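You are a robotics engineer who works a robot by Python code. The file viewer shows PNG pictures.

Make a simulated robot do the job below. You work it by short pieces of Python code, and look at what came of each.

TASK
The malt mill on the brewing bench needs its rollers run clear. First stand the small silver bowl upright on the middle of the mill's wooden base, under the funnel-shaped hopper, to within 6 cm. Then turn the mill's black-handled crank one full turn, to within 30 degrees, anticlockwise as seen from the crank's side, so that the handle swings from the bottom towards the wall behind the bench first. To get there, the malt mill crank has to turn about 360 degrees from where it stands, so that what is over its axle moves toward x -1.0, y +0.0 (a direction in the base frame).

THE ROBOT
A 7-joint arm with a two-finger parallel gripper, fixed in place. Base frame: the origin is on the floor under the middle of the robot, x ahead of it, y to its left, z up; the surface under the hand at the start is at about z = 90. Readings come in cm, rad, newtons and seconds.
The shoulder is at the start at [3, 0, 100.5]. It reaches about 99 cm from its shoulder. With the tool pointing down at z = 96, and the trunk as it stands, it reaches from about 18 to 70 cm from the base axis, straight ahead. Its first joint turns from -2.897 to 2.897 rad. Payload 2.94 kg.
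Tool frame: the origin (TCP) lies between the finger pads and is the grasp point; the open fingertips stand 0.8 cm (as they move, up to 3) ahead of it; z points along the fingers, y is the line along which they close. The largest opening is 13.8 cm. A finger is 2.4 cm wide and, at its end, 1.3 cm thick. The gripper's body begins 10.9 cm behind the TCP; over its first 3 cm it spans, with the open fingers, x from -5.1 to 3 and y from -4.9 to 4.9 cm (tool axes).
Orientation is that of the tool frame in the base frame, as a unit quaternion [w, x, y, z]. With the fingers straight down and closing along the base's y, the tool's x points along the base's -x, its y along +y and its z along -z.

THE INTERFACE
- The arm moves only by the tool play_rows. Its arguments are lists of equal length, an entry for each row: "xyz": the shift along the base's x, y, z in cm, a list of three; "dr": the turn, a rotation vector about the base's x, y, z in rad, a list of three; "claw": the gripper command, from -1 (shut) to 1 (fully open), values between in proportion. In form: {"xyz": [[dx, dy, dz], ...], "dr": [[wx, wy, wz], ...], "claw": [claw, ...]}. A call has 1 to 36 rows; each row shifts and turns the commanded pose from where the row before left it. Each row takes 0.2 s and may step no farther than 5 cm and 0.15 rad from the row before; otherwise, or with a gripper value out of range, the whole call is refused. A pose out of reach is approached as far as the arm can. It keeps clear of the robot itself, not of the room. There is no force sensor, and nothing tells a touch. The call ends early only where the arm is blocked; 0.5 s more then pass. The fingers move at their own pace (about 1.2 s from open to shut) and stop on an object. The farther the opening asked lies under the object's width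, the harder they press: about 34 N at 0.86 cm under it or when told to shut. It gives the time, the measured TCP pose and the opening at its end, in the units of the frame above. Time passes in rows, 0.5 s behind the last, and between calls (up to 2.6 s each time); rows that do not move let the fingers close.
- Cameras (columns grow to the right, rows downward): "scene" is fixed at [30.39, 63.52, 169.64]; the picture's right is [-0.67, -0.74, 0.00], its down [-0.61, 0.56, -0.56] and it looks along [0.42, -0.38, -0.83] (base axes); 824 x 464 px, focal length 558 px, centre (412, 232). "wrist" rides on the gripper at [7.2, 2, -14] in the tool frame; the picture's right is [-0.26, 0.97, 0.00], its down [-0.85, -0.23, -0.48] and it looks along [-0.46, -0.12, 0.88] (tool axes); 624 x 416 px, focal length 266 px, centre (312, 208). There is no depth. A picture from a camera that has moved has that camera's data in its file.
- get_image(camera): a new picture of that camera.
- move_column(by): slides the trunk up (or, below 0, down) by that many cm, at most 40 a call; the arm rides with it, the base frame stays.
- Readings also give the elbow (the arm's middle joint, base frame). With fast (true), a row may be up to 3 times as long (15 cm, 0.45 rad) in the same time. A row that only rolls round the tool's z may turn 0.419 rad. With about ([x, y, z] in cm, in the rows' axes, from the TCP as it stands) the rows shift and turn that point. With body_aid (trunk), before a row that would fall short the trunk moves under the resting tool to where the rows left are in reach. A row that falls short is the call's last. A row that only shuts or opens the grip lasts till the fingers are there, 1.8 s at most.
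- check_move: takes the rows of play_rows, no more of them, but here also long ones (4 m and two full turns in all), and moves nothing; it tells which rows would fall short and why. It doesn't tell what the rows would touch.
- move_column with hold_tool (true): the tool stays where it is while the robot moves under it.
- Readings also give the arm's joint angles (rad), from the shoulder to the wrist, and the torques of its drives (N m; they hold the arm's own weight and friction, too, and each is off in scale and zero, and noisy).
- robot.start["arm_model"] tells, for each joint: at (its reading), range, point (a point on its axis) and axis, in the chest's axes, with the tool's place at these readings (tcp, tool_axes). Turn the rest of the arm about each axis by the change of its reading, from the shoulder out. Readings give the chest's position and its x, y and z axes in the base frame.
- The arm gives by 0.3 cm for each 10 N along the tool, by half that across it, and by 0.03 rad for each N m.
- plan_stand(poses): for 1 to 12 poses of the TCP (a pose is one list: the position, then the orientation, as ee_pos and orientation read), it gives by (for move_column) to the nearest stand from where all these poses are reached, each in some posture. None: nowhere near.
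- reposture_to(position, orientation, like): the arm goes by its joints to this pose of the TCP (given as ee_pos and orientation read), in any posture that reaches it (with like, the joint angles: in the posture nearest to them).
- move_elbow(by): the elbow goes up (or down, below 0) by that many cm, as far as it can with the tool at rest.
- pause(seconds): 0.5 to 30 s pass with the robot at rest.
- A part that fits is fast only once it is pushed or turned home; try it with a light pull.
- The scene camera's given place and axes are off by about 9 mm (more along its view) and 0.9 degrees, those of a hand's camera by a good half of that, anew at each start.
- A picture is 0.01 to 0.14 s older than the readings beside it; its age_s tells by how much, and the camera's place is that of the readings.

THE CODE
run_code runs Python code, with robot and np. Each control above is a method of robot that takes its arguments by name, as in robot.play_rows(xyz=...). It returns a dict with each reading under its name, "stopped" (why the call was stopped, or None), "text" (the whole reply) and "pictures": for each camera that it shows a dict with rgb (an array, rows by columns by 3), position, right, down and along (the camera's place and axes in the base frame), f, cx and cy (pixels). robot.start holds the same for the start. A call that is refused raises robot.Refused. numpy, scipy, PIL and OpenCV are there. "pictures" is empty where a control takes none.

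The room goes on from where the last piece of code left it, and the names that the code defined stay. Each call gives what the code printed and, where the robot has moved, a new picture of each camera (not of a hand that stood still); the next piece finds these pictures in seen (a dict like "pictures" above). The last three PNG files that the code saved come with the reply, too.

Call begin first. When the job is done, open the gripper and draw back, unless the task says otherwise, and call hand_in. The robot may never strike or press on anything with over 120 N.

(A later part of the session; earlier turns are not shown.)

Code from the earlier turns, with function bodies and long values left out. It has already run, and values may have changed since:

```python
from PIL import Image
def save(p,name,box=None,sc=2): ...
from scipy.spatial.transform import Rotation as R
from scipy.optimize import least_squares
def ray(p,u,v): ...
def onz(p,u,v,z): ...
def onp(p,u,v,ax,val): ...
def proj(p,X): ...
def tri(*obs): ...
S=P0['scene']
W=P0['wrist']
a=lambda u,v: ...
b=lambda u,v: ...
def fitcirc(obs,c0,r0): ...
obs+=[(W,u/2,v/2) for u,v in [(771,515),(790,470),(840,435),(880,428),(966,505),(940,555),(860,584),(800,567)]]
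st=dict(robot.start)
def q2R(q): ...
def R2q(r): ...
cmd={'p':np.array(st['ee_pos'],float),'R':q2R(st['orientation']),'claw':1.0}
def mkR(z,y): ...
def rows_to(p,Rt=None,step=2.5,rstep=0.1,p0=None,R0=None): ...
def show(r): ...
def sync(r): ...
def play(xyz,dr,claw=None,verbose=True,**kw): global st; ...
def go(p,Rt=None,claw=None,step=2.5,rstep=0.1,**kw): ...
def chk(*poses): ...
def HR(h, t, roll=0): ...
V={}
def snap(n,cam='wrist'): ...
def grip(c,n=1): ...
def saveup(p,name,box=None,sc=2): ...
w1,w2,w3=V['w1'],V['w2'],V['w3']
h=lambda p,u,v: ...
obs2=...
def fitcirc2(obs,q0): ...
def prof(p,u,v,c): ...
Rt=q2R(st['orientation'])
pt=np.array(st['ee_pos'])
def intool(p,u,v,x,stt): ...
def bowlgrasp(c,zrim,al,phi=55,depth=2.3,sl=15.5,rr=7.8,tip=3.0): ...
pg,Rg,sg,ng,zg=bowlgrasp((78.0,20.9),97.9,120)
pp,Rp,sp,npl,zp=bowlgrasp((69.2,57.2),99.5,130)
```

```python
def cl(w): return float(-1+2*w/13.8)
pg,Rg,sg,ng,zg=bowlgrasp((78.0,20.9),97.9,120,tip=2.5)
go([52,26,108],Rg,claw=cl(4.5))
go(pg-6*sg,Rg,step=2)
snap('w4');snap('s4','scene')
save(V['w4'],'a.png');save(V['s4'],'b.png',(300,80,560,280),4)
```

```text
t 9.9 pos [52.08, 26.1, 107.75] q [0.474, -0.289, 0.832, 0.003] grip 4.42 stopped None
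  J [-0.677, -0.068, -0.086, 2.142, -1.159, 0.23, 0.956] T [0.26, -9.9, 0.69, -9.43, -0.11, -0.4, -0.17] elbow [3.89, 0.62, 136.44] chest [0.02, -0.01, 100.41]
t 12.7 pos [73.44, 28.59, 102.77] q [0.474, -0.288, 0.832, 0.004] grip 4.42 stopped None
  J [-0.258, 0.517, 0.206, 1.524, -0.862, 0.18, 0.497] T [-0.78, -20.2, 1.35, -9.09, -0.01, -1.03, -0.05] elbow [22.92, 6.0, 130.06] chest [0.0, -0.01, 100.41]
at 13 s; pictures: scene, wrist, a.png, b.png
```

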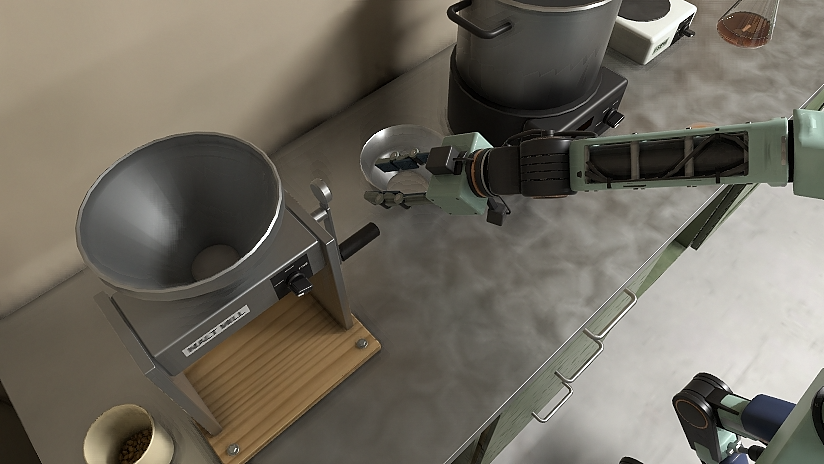

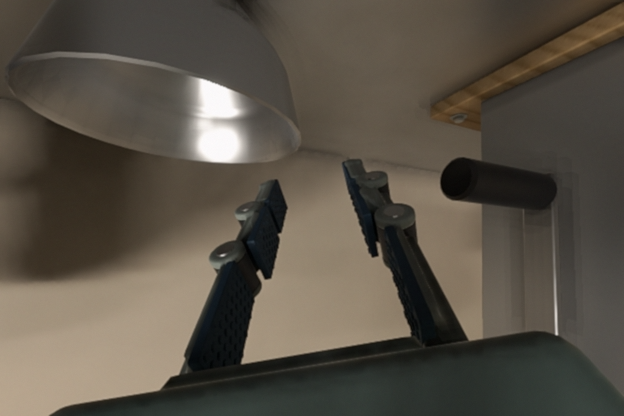

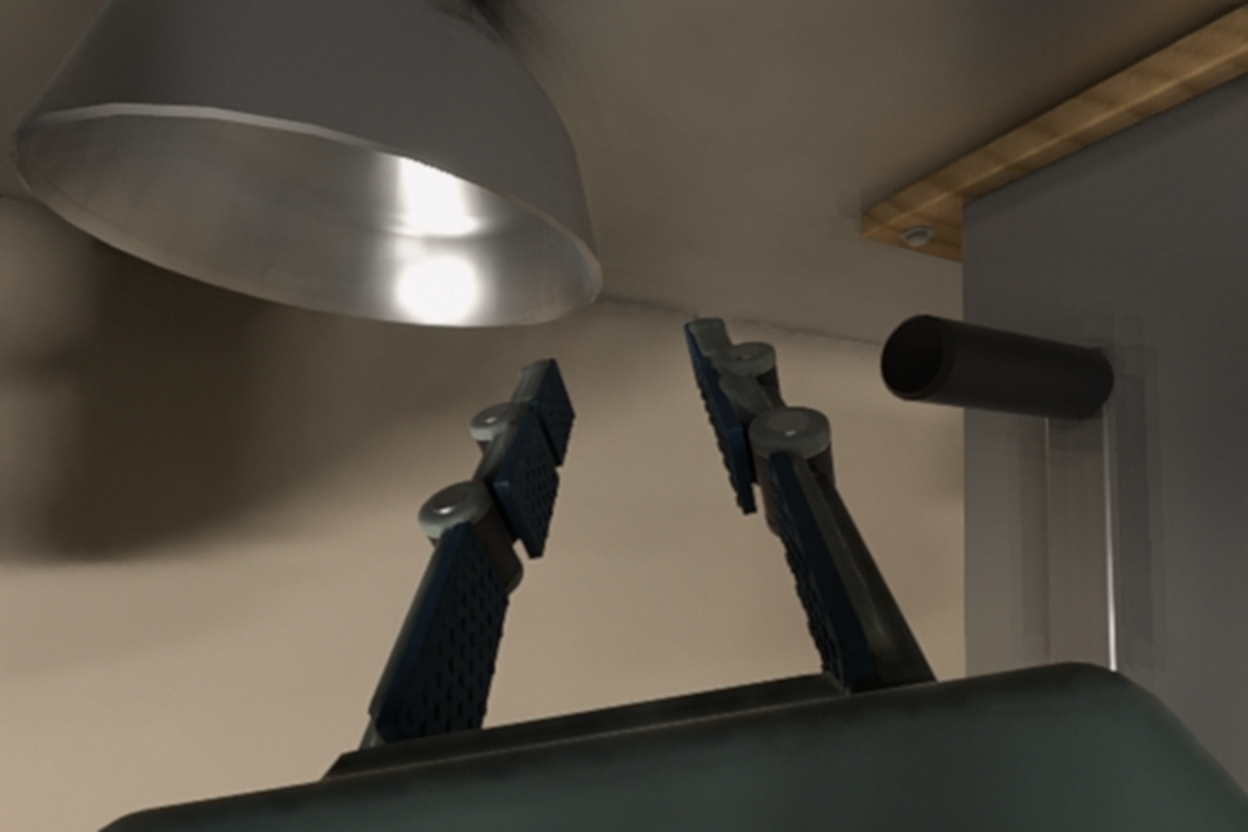

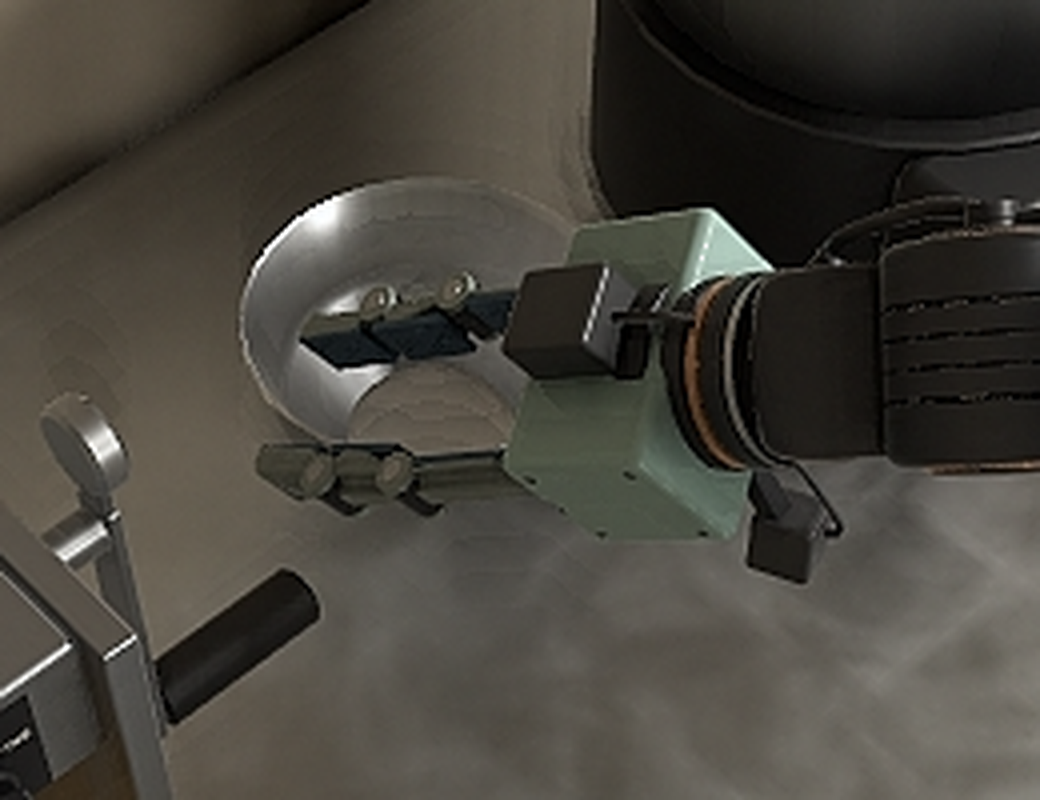

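```python
w4=V['w4']
o4=[h(w4,u,v) for u,v in [(14,150),(40,115),(115,103),(215,108),(320,127),(420,161),(520,201),(580,238),(603,275),(580,308),(520,324),(440,326),(320,311),(200,280),(100,240),(40,198)]]
def fitfix(obs,q0,r):
    th=np.linspace(0,2*np.pi,2880)
    def res(q):
        C=np.c_[q[0]+r*np.cos(th),q[1]+r*np.sin(th),np.full_like(th,q[2])]
        return [np.min(np.linalg.norm(proj(p,C)-[u,v],axis=1)) for p,u,v in obs]
    x=least_squares(res,q0,diff_step=3e-4);return x.x,np.round(x.fun,1)
print(fitfix(o4,[78,21,98],8.0))
print(fitcirc2(o4+[o for o in obs2 if o[0] is not S],[78.0,21,97.9,8]))
print('handle end',tri(h(W,1104,386),h(w1,811,368),h(w3,254,455),h(w4,912,357)))
print('base back R corner',tri(h(w4,862,236),h(w2,633,287),h(w1,836,345)))
print(pg)
```

```text
(array([78.34, 20.96, 97.75]), array([2.3, 1.9, 1.4, 1.1, 0.6, 2.2, 1.2, 0.3, 0.1, 0.1, 0.3, 0.8, 1.2,
       1.3, 1.4, 0.4]))
(array([78.14, 20.96, 97.82,  7.92]), array([3.1, 1.5, 1.3, 1.1, 0.8, 2.1, 1.1, 0.6, 0.6, 0.1, 0.4, 0.8, 1.2,
       1.2, 1.3, 0.8, 0.7, 1.9, 2. , 0.6, 1.4, 2.1, 0.4, 1.6, 0.9, 2.8,
       0.1, 1.6, 1.7, 0.8, 0.7, 1. , 0.1, 1.3, 1.3, 1. , 0.6, 1.5, 1.7]))
handle end (array([ 68.97,  35.27, 100.88]), [0.22, 0.08, 0.15, 0.13])
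base back R corner (array([77.89, 43.27, 91.87]), [0.76, 0.54, 0.86])
[74.16 27.26 97.11]
at 13 s; pictures: none, as the robot has not moved
```

```python
pg,Rg,sg,ng,zg=bowlgrasp((78.2,20.95),97.8,120,tip=2.5,depth=2.4)
go(pg,Rg,step=1.2)
snap('w5');snap('s5','scene')
save(V['w5'],'a.png');save(V['s5'],'b.png',(300,80,560,280),4)
```

```text
t 14.3 pos [74.52, 27.2, 96.78] q [0.474, -0.288, 0.832, 0.004] grip 4.42 stopped None
  J [-0.445, 0.592, -0.099, 1.576, -0.888, -0.017, 0.62] T [-0.88, -20.87, -0.56, -8.53, 0.31, -0.68, -0.12] elbow [23.82, 9.44, 128.59] chest [0.01, -0.01, 100.41]
at 14 s; pictures: scene, wrist, a.png, b.png
```

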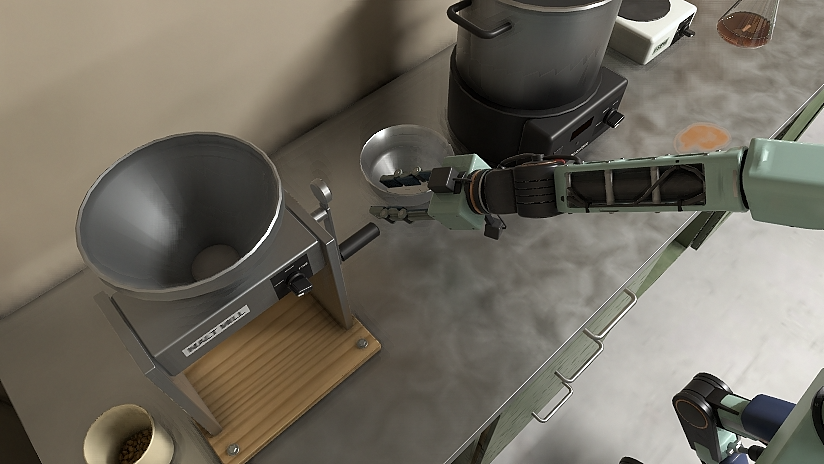

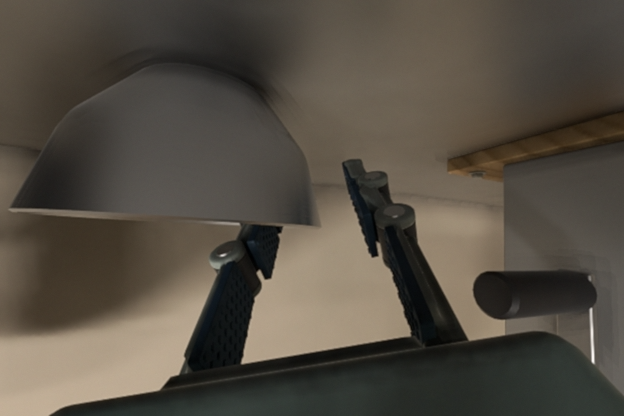

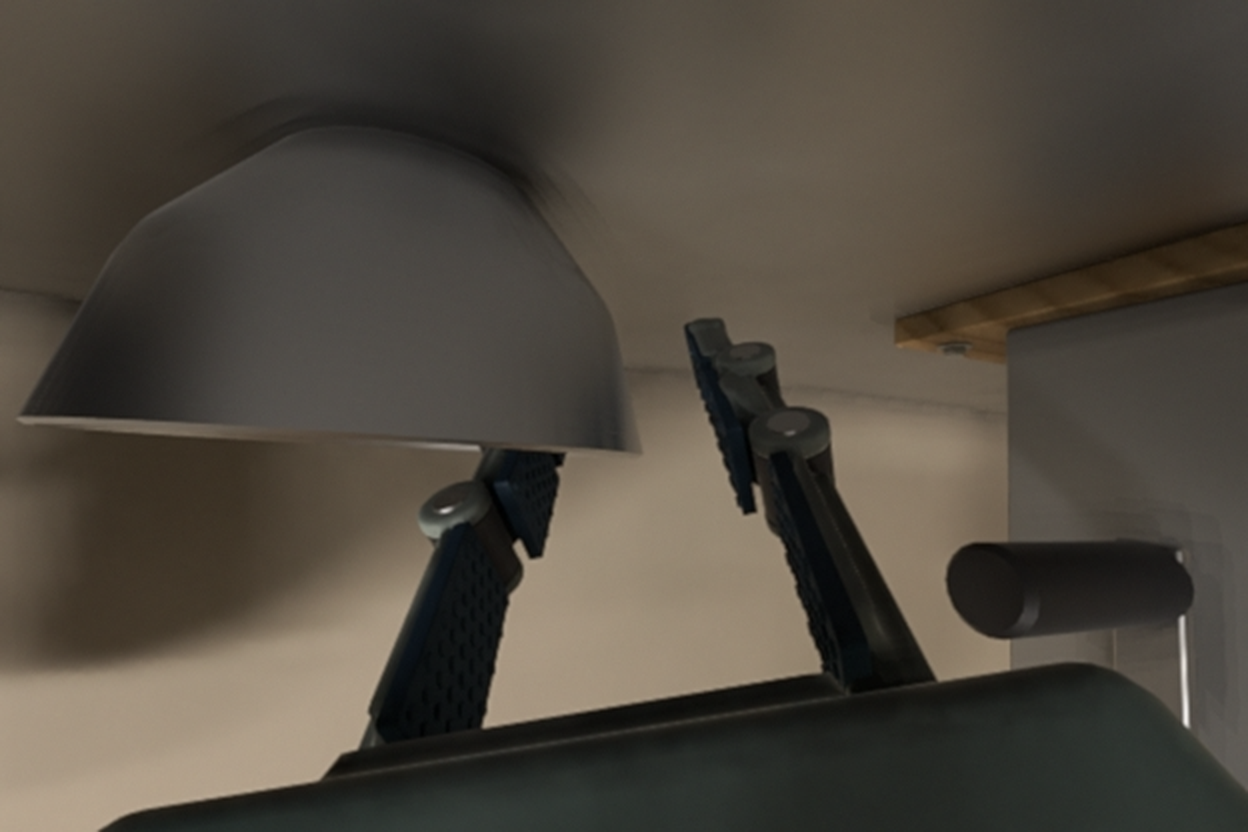

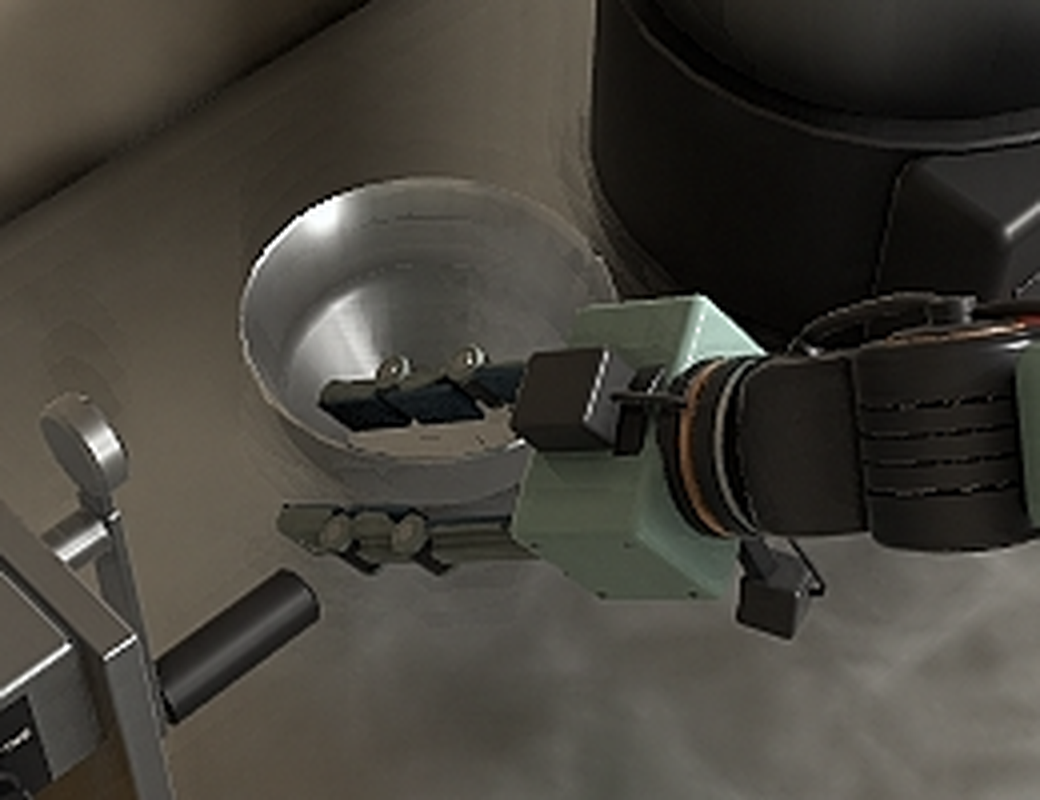

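```python
ws=[3.5,2.8,2.2,1.7,1.3,0.9,0.5,0,0,0]
st=robot.play_rows(xyz=[[0,0,0]]*len(ws),dr=[[0,0,0]]*len(ws),claw=[cl(w) for w in ws]);cmd['claw']=-1.0;show(st)
snap('w6');snap('s6','scene')
save(V['w6'],'a.png');save(V['s6'],'b.png',(300,80,560,280),4)
```

```text
t 16.8 pos [74.49, 27.23, 96.77] q [0.473, -0.289, 0.832, 0.006] grip 0.98 stopped None
  J [-0.44, 0.592, -0.091, 1.576, -0.888, -0.016, 0.62] T [-0.52, -20.47, -0.68, -8.72, 0.19, -0.7, -0.19] elbow [23.99, 9.74, 128.55] chest [0.02, -0.01, 100.41]
at 17 s; pictures: scene, wrist, a.png, b.png
```

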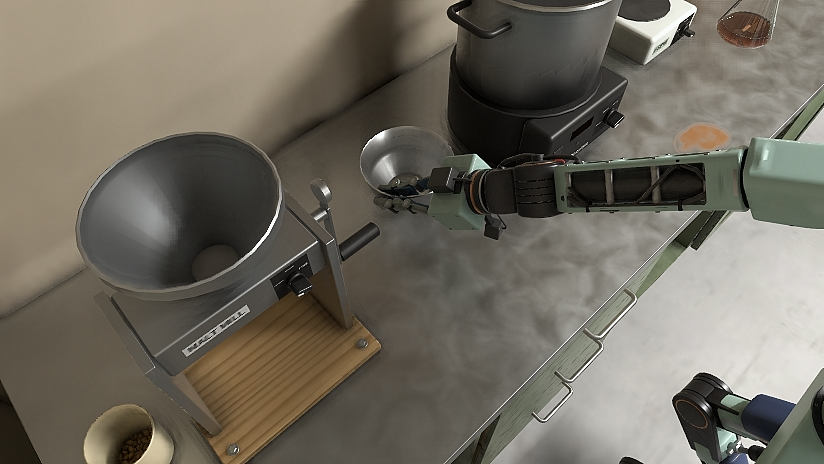

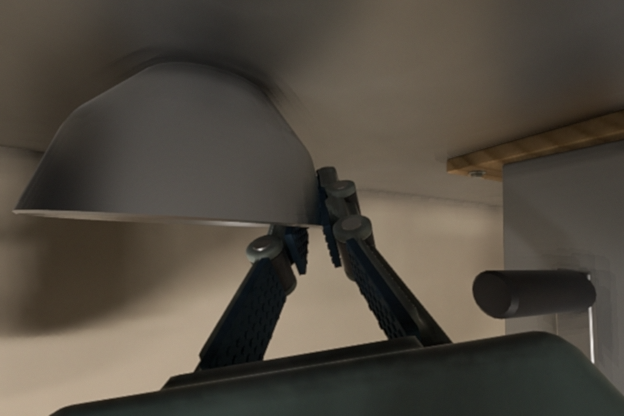

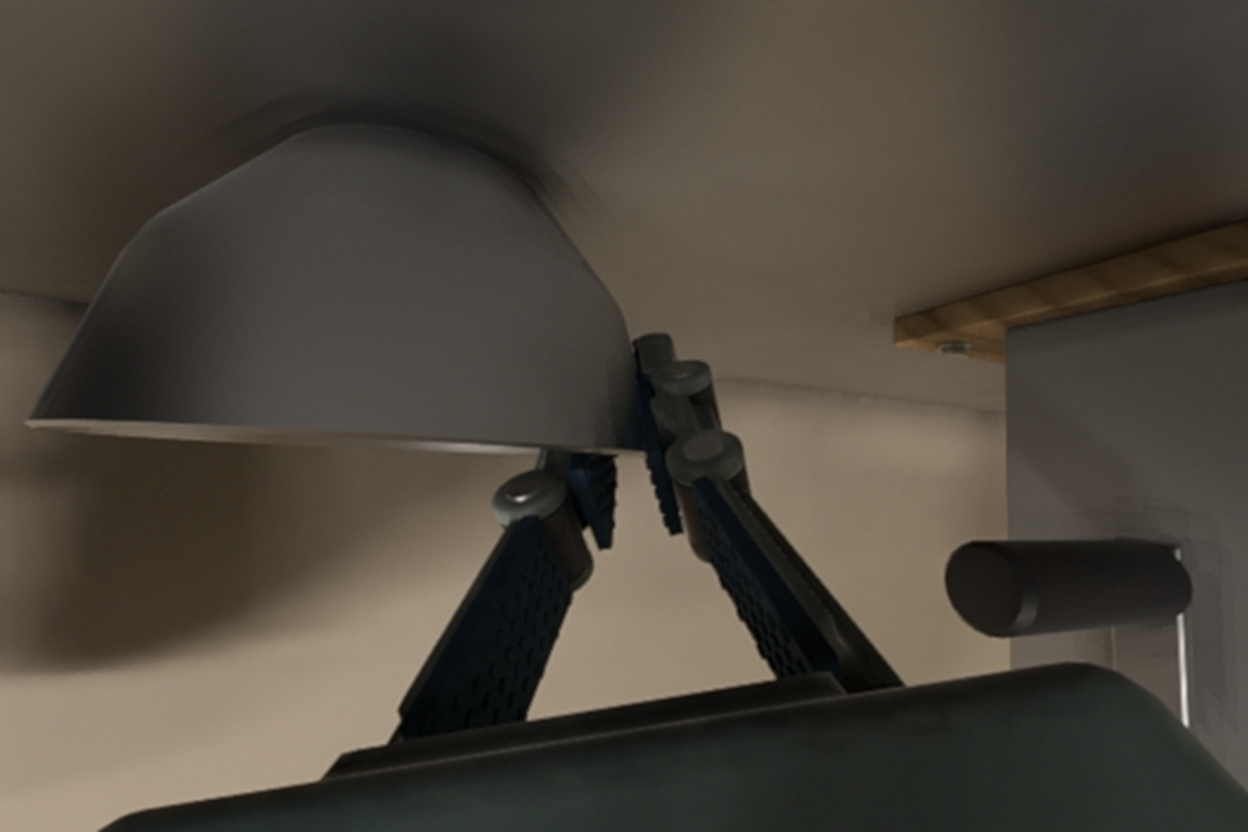

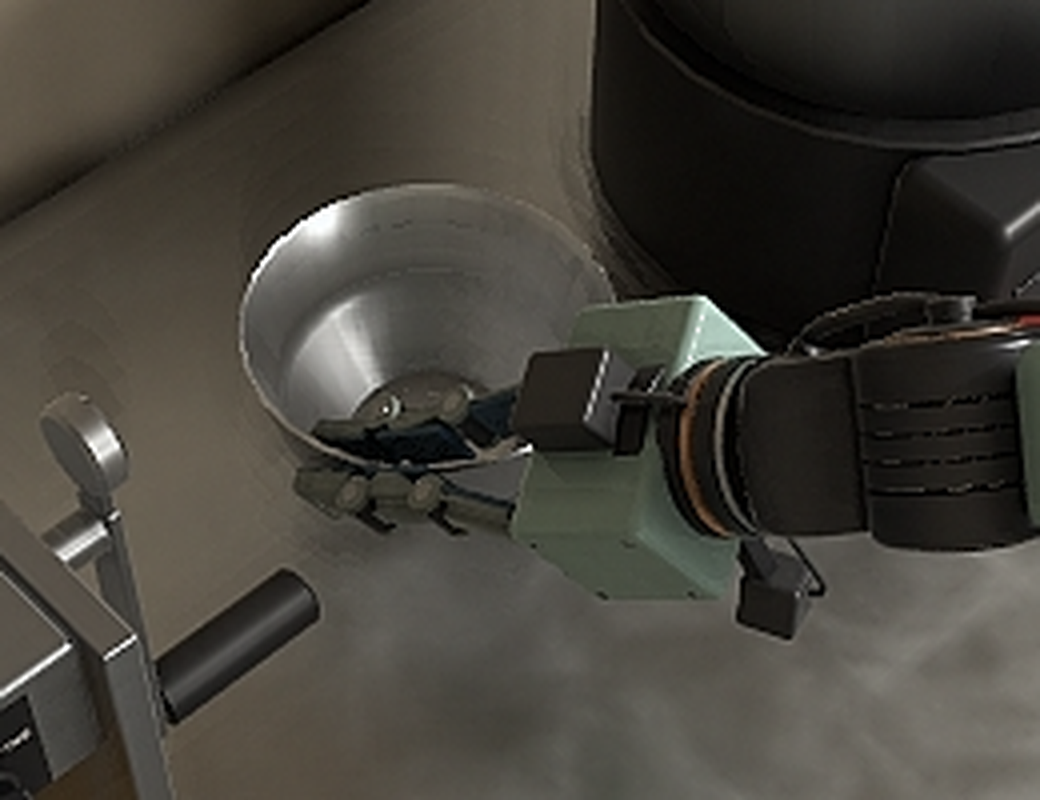

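```python
pg_meas=np.array(st['ee_pos']);Rg_meas=q2R(st['orientation'])
cb_tool=Rg_meas.inv().apply(np.array([78.1,21.1,90.0])-pg_meas)  # bowl foot centre in the tool frame
go(pg+[0,0,4],Rg,step=1.0)
snap('w7');snap('s7','scene')
save(V['w7'],'a.png');save(V['s7'],'b.png',(300,80,560,280),4)
```

```text
t 18.2 pos [74.28, 27.26, 100.77] q [0.474, -0.289, 0.832, 0.002] grip 0.98 stopped None
  J [-0.269, 0.545, 0.152, 1.536, -0.89, 0.119, 0.525] T [-0.14, -21.27, 0.98, -9.52, 0.1, -1.12, -0.25] elbow [23.73, 6.14, 129.48] chest [0.03, -0.0, 100.41]
at 18 s; pictures: scene, wrist, a.png, b.png
```

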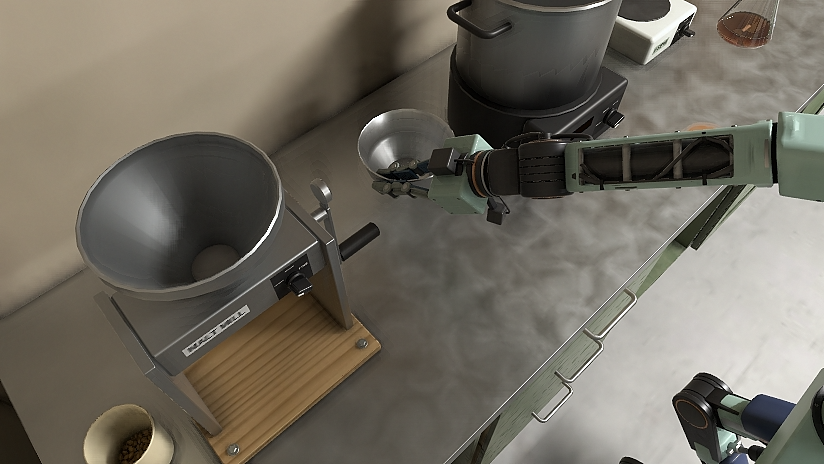

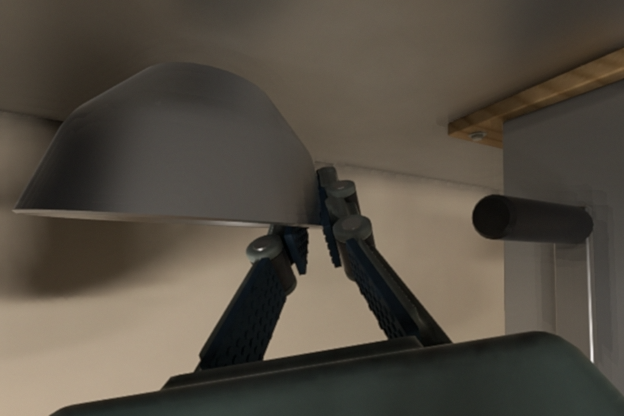

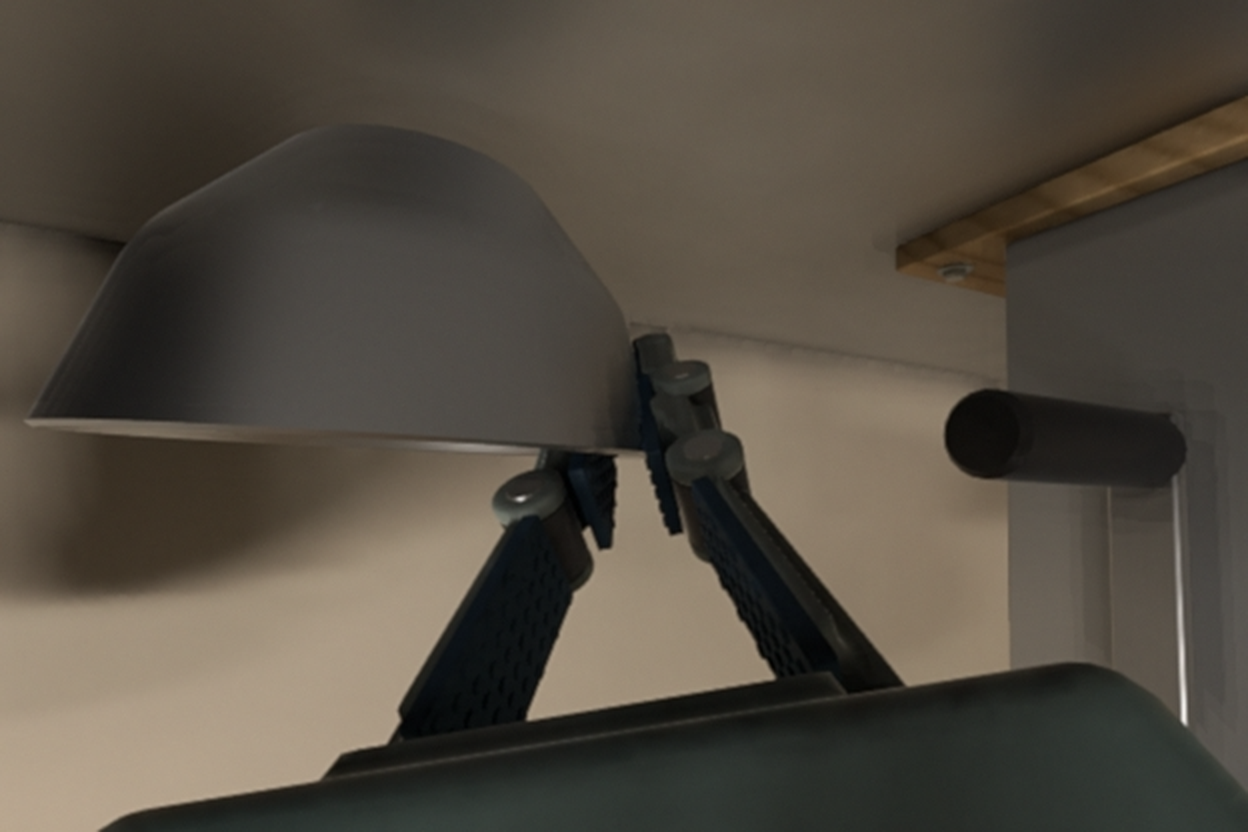

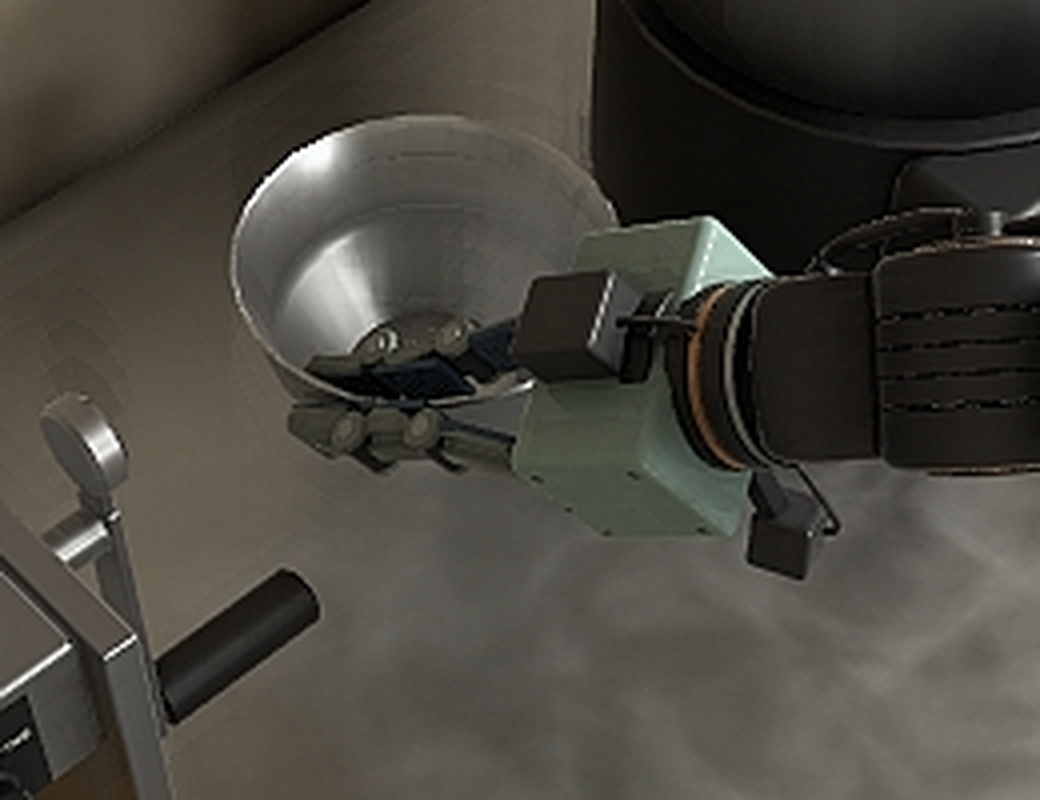

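```python
Rp=R.from_euler('z',10,degrees=True)*Rg
def tcp_for(foot,Rt): return np.array(foot,float)-Rt.apply(cb_tool)
A=tcp_for([54,22,94],Rg);B=tcp_for([51,40,94],Rp);C=tcp_for([52,57.2,94],Rp);D=tcp_for([69.2,57.2,93.2],Rp);E=tcp_for([69.2,57.2,91.6],Rp)
print(A,B,C,D,E)
chk((A,Rg),(B,Rp),(C,Rp),(D,Rp),(E,Rp))
go(A,Rg,step=2);go(B,Rp,step=2);go(C,Rp,step=2)
snap('w8');snap('s8','scene')
save(V['w8'],'a.png');save(V['s8'],'b.png',(130,230,530,464),3)
```

```text
[ 50.42  28.18 100.74] [ 46.4   45.46 100.74] [ 47.4   62.66 100.74] [64.6  62.66 99.94] [64.6  62.66 98.34]
every row is in reach
t 22.0 pos [50.51, 28.21, 100.52] q [0.474, -0.288, 0.832, 0.002] grip 0.98 stopped None
  J [-2.032, 0.264, -1.485, 2.262, 0.264, -0.101, -0.257] T [-0.56, -4.86, -3.02, -7.9, 0.12, -1.75, -0.21] elbow [1.84, 10.1, 135.33] chest [0.03, -0.0, 100.41]
t 24.6 pos [46.27, 45.37, 100.43] q [0.47, -0.361, 0.805, 0.044] grip 0.95 stopped None
  J [-1.887, 0.463, -1.126, 1.995, 0.332, 0.014, -0.157] T [0.02, -11.7, -4.27, -8.57, 0.09, -1.7, -0.24] elbow [0.3, 17.16, 131.95] chest [0.02, -0.0, 100.41]
t 26.8 pos [47.14, 62.62, 100.64] q [0.47, -0.361, 0.804, 0.045] grip 0.95 stopped None
  J [-1.728, 0.871, -1.049, 1.386, 0.429, 0.349, 0.056] T [0.06, -20.02, -7.13, -7.24, 0.02, -1.55, -0.22] elbow [1.74, 28.57, 122.24] chest [0.03, -0.01, 100.41]
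at 27 s; pictures: scene, wrist, a.png, b.png
```

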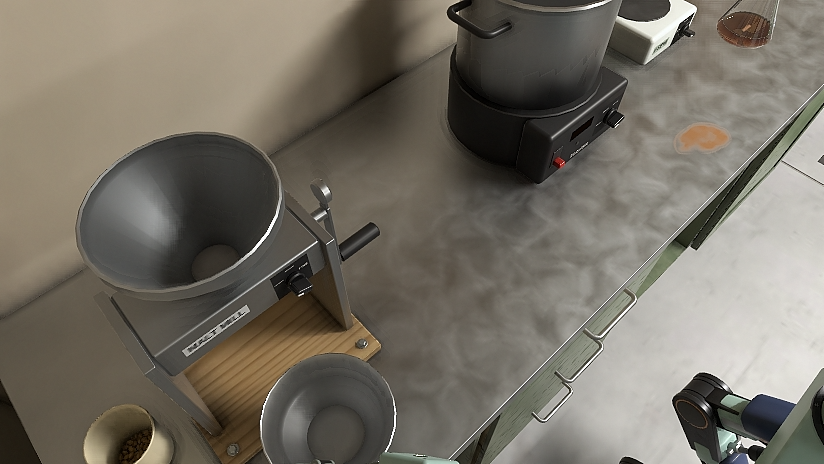

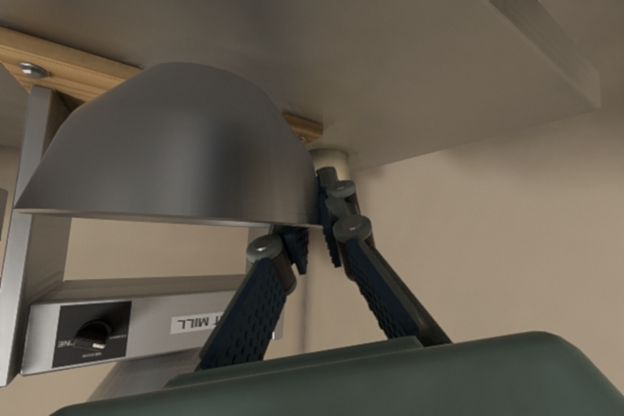

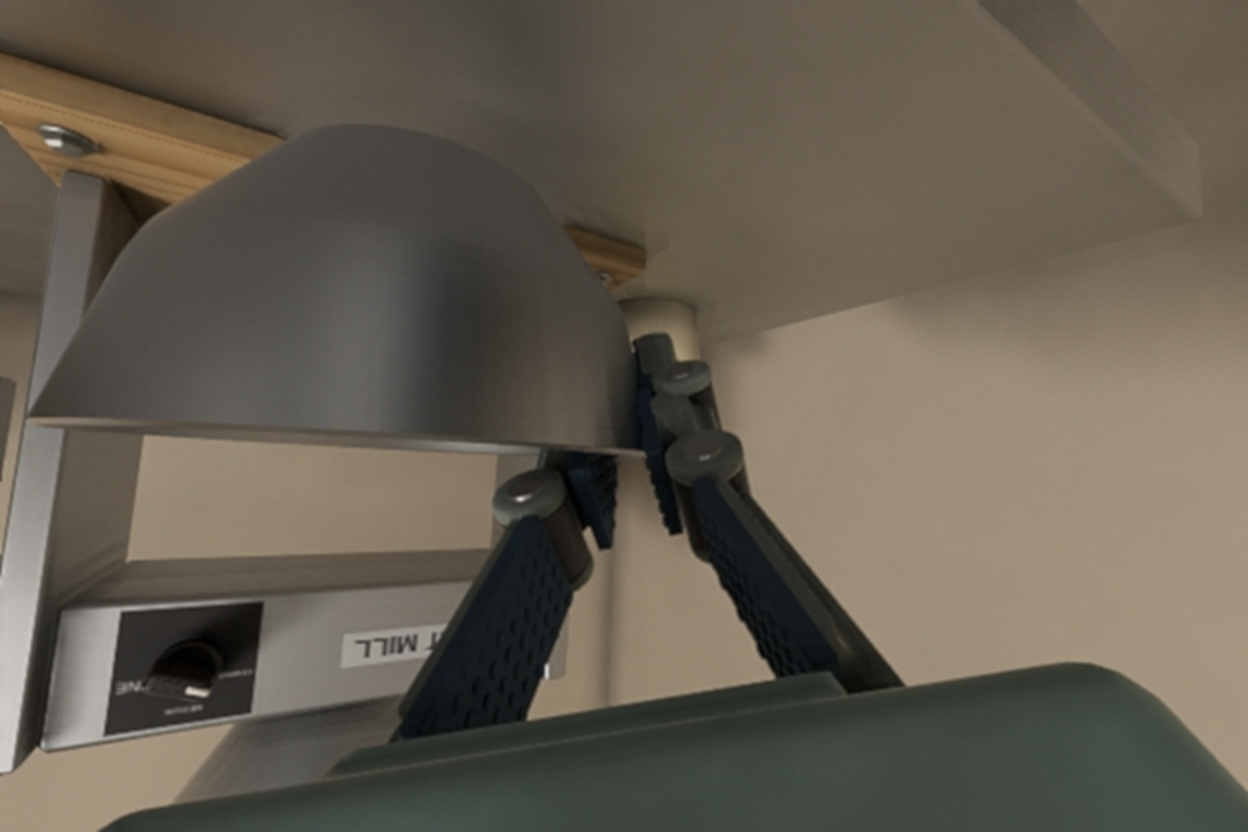

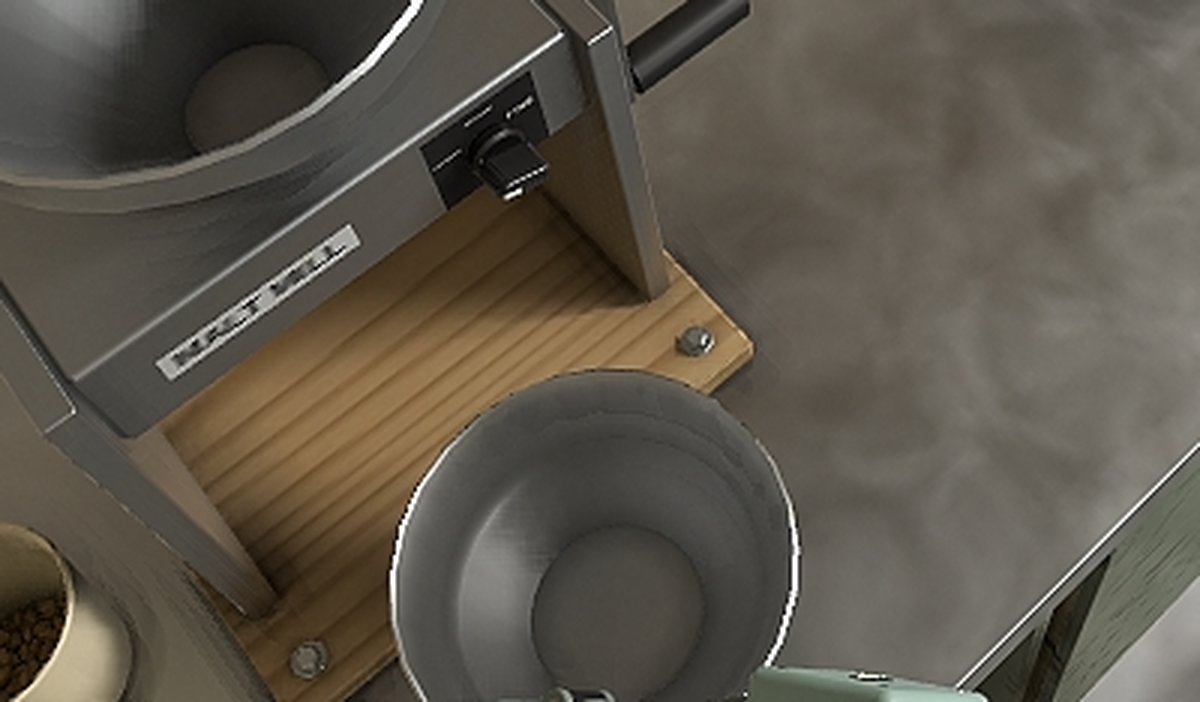

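```python
s8=V['s8'];c8=lambda u,v:(130+u/3,230+v/3)
pts=np.array([onz(s8,*c8(u,v),101.7) for u,v in [(392,590),(420,480),(520,392),(620,369),(740,420),(799,550),(770,660),(410,690)]])
A_=np.c_[2*pts[:,:2],np.ones(len(pts))]; q=np.linalg.lstsq(A_,(pts[:,:2]**2).sum(1),rcond=None)[0]; print(q[:2],np.sqrt(q[2]+q[0]**2+q[1]**2))
print('bolts',onz(s8,*c8(695,340),92),onz(s8,*c8(309,660),92))
w8=V['w8']
print('boltFR',tri(h(w1,970,148),h(w2,743,136),h(w3,385,188),h(w8,68,141)))
print('FL corner top',tri(h(w2,1127,82),h(w3,892,92),h(w8,646,270)),'bot',tri(h(w2,1121,65),h(w3,890,68),h(w8,645,249)))
print('postR inner bottom',tri(h(w2,731,175),h(w3,408,213),h(w8,104,179)))
go(tcp_for([61,57.1,93.6],Rp),Rp,step=1.5)
snap('w9');snap('s9','scene')
save(V['w9'],'a.png');save(V['s9'],'b.png',(130,230,530,464),3)
```

```text
[51.37 58.04] 8.123864581275196
bolts [59.64 46.98 92.  ] [59.47 69.21 92.  ]
boltFR (array([60.3 , 46.12, 91.58]), [0.21, 0.03, 0.15, 0.11])
FL corner top (array([58.61, 70.28, 91.16]), [0.08, 0.17, 0.11]) bot (array([58.44, 70.12, 90.1 ]), [0.06, 0.08, 0.12])
postR inner bottom (array([63.26, 46.58, 91.75]), [0.17, 0.02, 0.16])
t 28.6 pos [56.39, 62.33, 100.31] q [0.47, -0.362, 0.804, 0.046] grip 0.95 stopped None
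  J [-1.435, 0.92, -0.881, 1.164, 0.443, 0.374, -0.047] T [-0.68, -22.13, -6.37, -7.76, 0.07, -1.66, -0.15] elbow [9.59, 29.37, 120.74] chest [0.02, -0.01, 100.41]
at 29 s; pictures: scene, wrist, a.png, b.png
```

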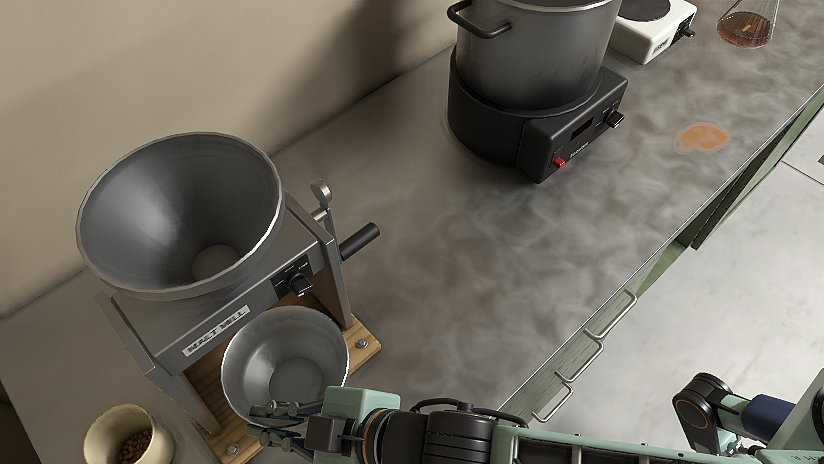

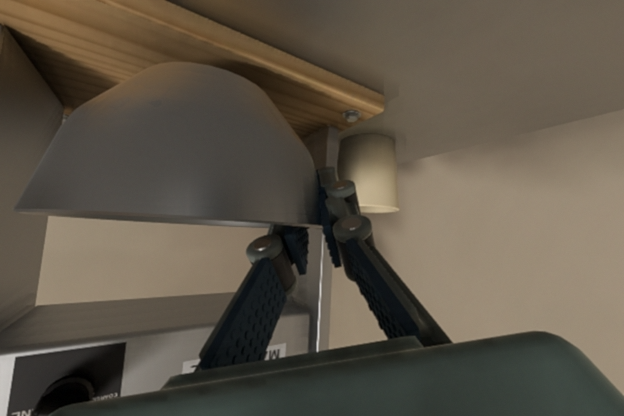

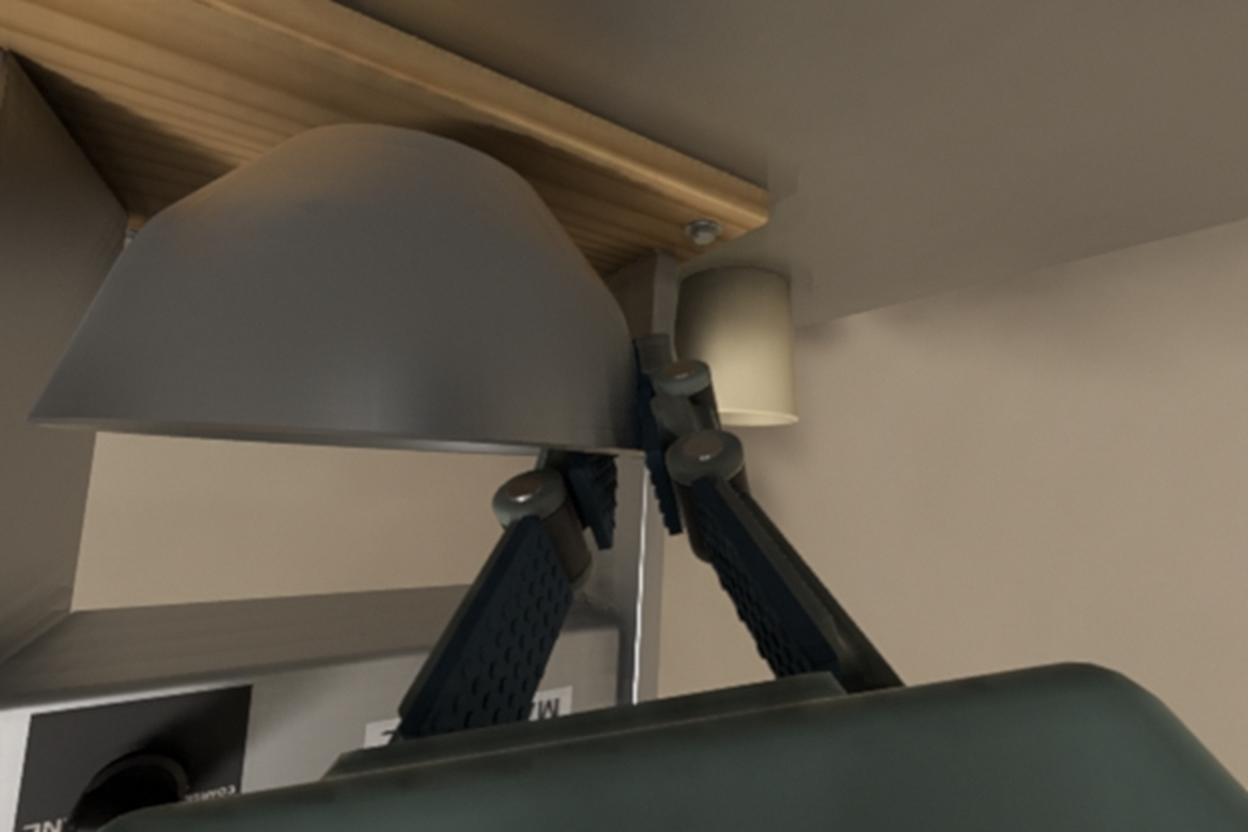

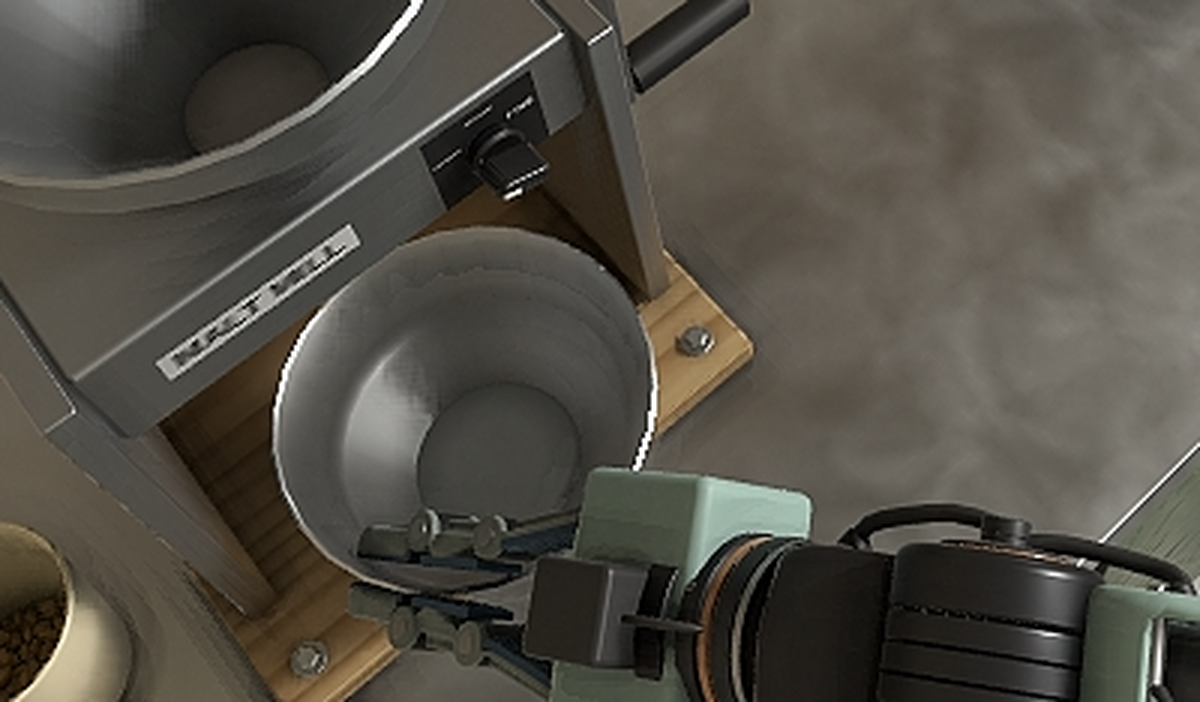

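```python
go(tcp_for([69.2,57.2,92.8],Rp),Rp,step=1.2)
snap('w10');snap('s10','scene')
save(V['w10'],'a.png');save(V['s10'],'b.png',(130,230,530,464),3)
print(np.array(st['ee_pos'])+q2R(st['orientation']).apply(cb_tool))
```

```text
t 30.6 pos [64.48, 62.59, 99.16] q [0.469, -0.361, 0.805, 0.044] grip 0.95 stopped None
  J [-1.194, 1.063, -0.82, 0.843, 0.525, 0.475, -0.119] T [-0.72, -25.97, -5.81, -8.29, -0.05, -1.59, -0.15] elbow [17.35, 29.52, 115.9] chest [0.03, -0.0, 100.43]
[69.07 57.12 92.42]
at 31 s; pictures: scene, wrist, a.png, b.png
```

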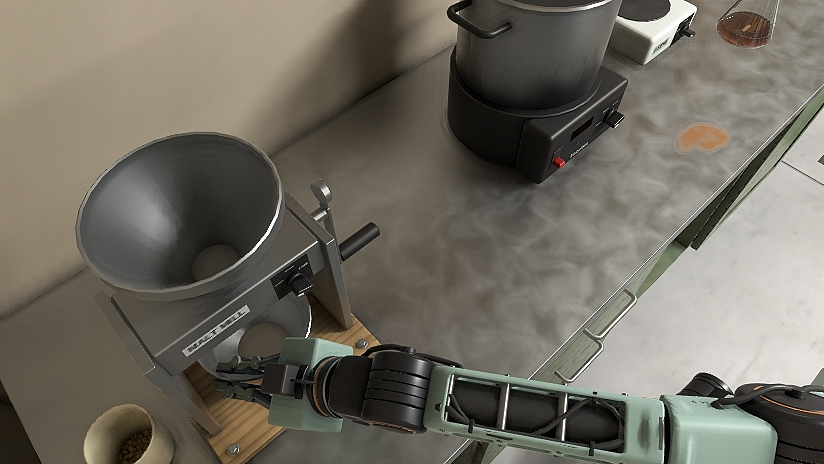

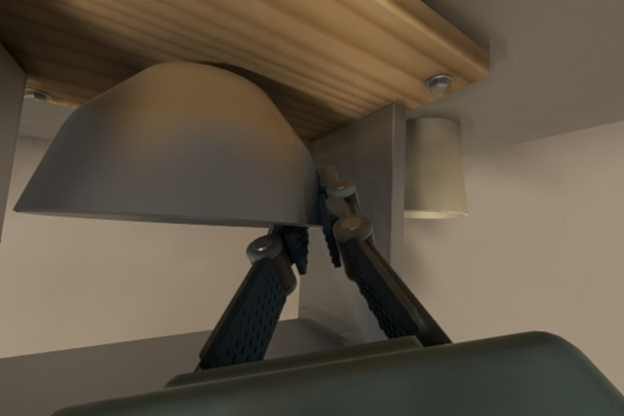

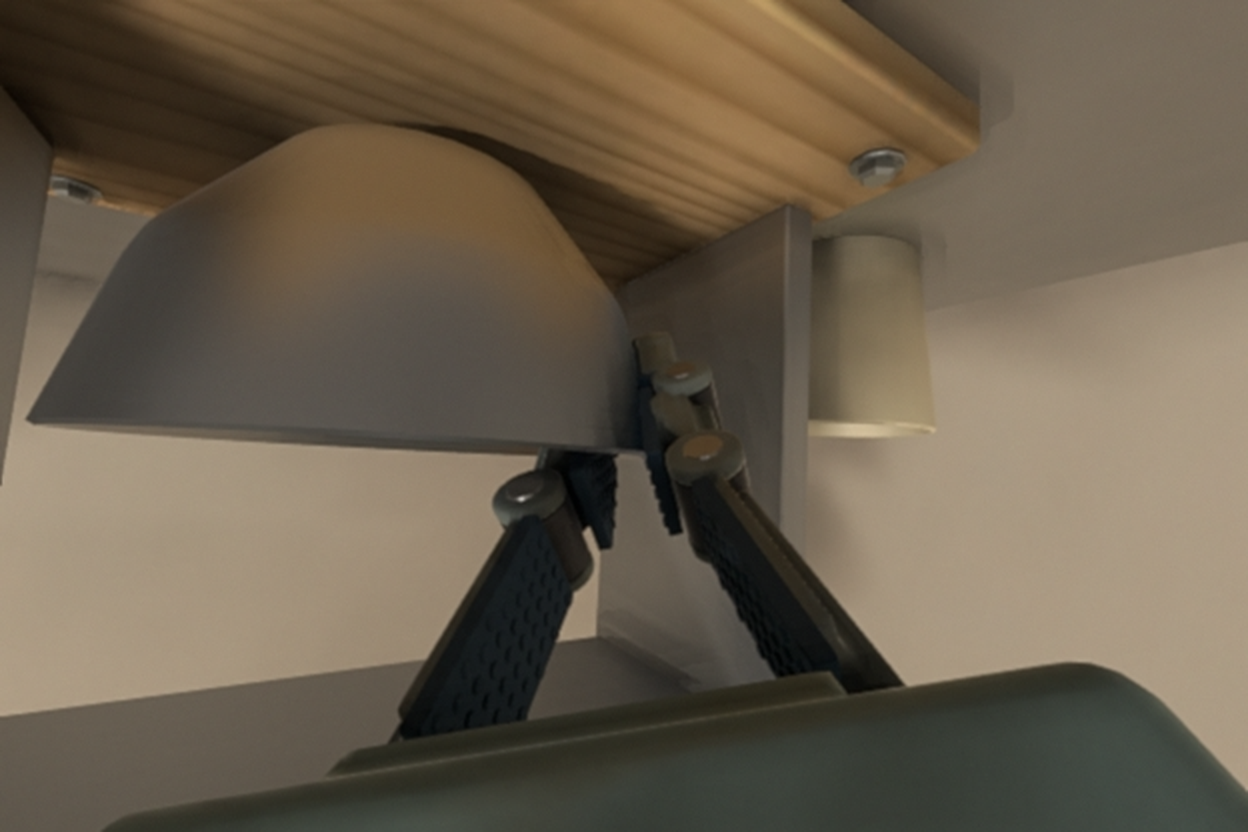

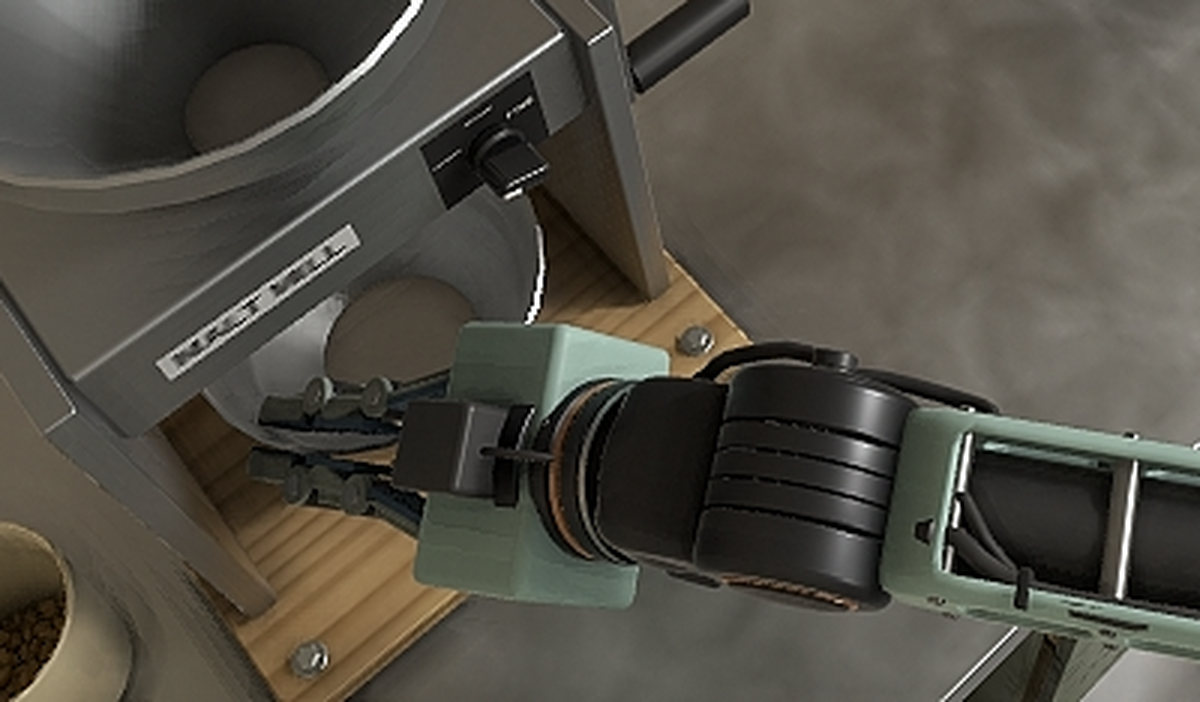

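```python
w10=V['w10']
print('FL corner top',tri(h(w2,1127,82),h(w3,892,92),h(w8,646,270),h(V['w9'],768,219),h(w10,979,146)))
print('postL front in bottom',tri(h(w2,1022,148),h(w3,801,156),h(V['w9'],657,251),h(w10,786,205)))
for i in range(4):
    go(cmd['p']+[0,0,-0.3],Rp,verbose=False)
    print(np.array(st['ee_pos'])+q2R(st['orientation']).apply(cb_tool),st['joint torques'])
    if i>=1 and st['joint torques'][1]>-20: break
snap('w11');save(V['w11'],'a.png')
```

```text
FL corner top (array([58.33, 70.06, 91.23]), [0.1, 0.21, 0.14, 0.09, 0.12])
postL front in bottom (array([63.35, 67.89, 91.64]), [0.17, 0.11, 0.19, 0.12])
[68.98 57.09 92.16] [0.13, -25.43, -5.74, -8.09, -0.07, -1.53, -0.2]
[69.13 57.1  91.92] [-0.17, -25.25, -5.83, -7.9, 0.03, -1.64, -0.1]
[69.09 56.97 91.61] [-0.35, -25.17, -5.68, -8.41, -0.05, -1.55, -0.19]
[69.24 57.08 91.43] [0.1, -25.62, -5.71, -8.04, -0.03, -1.57, -0.18]
at 33 s; pictures: scene, wrist, a.png
```

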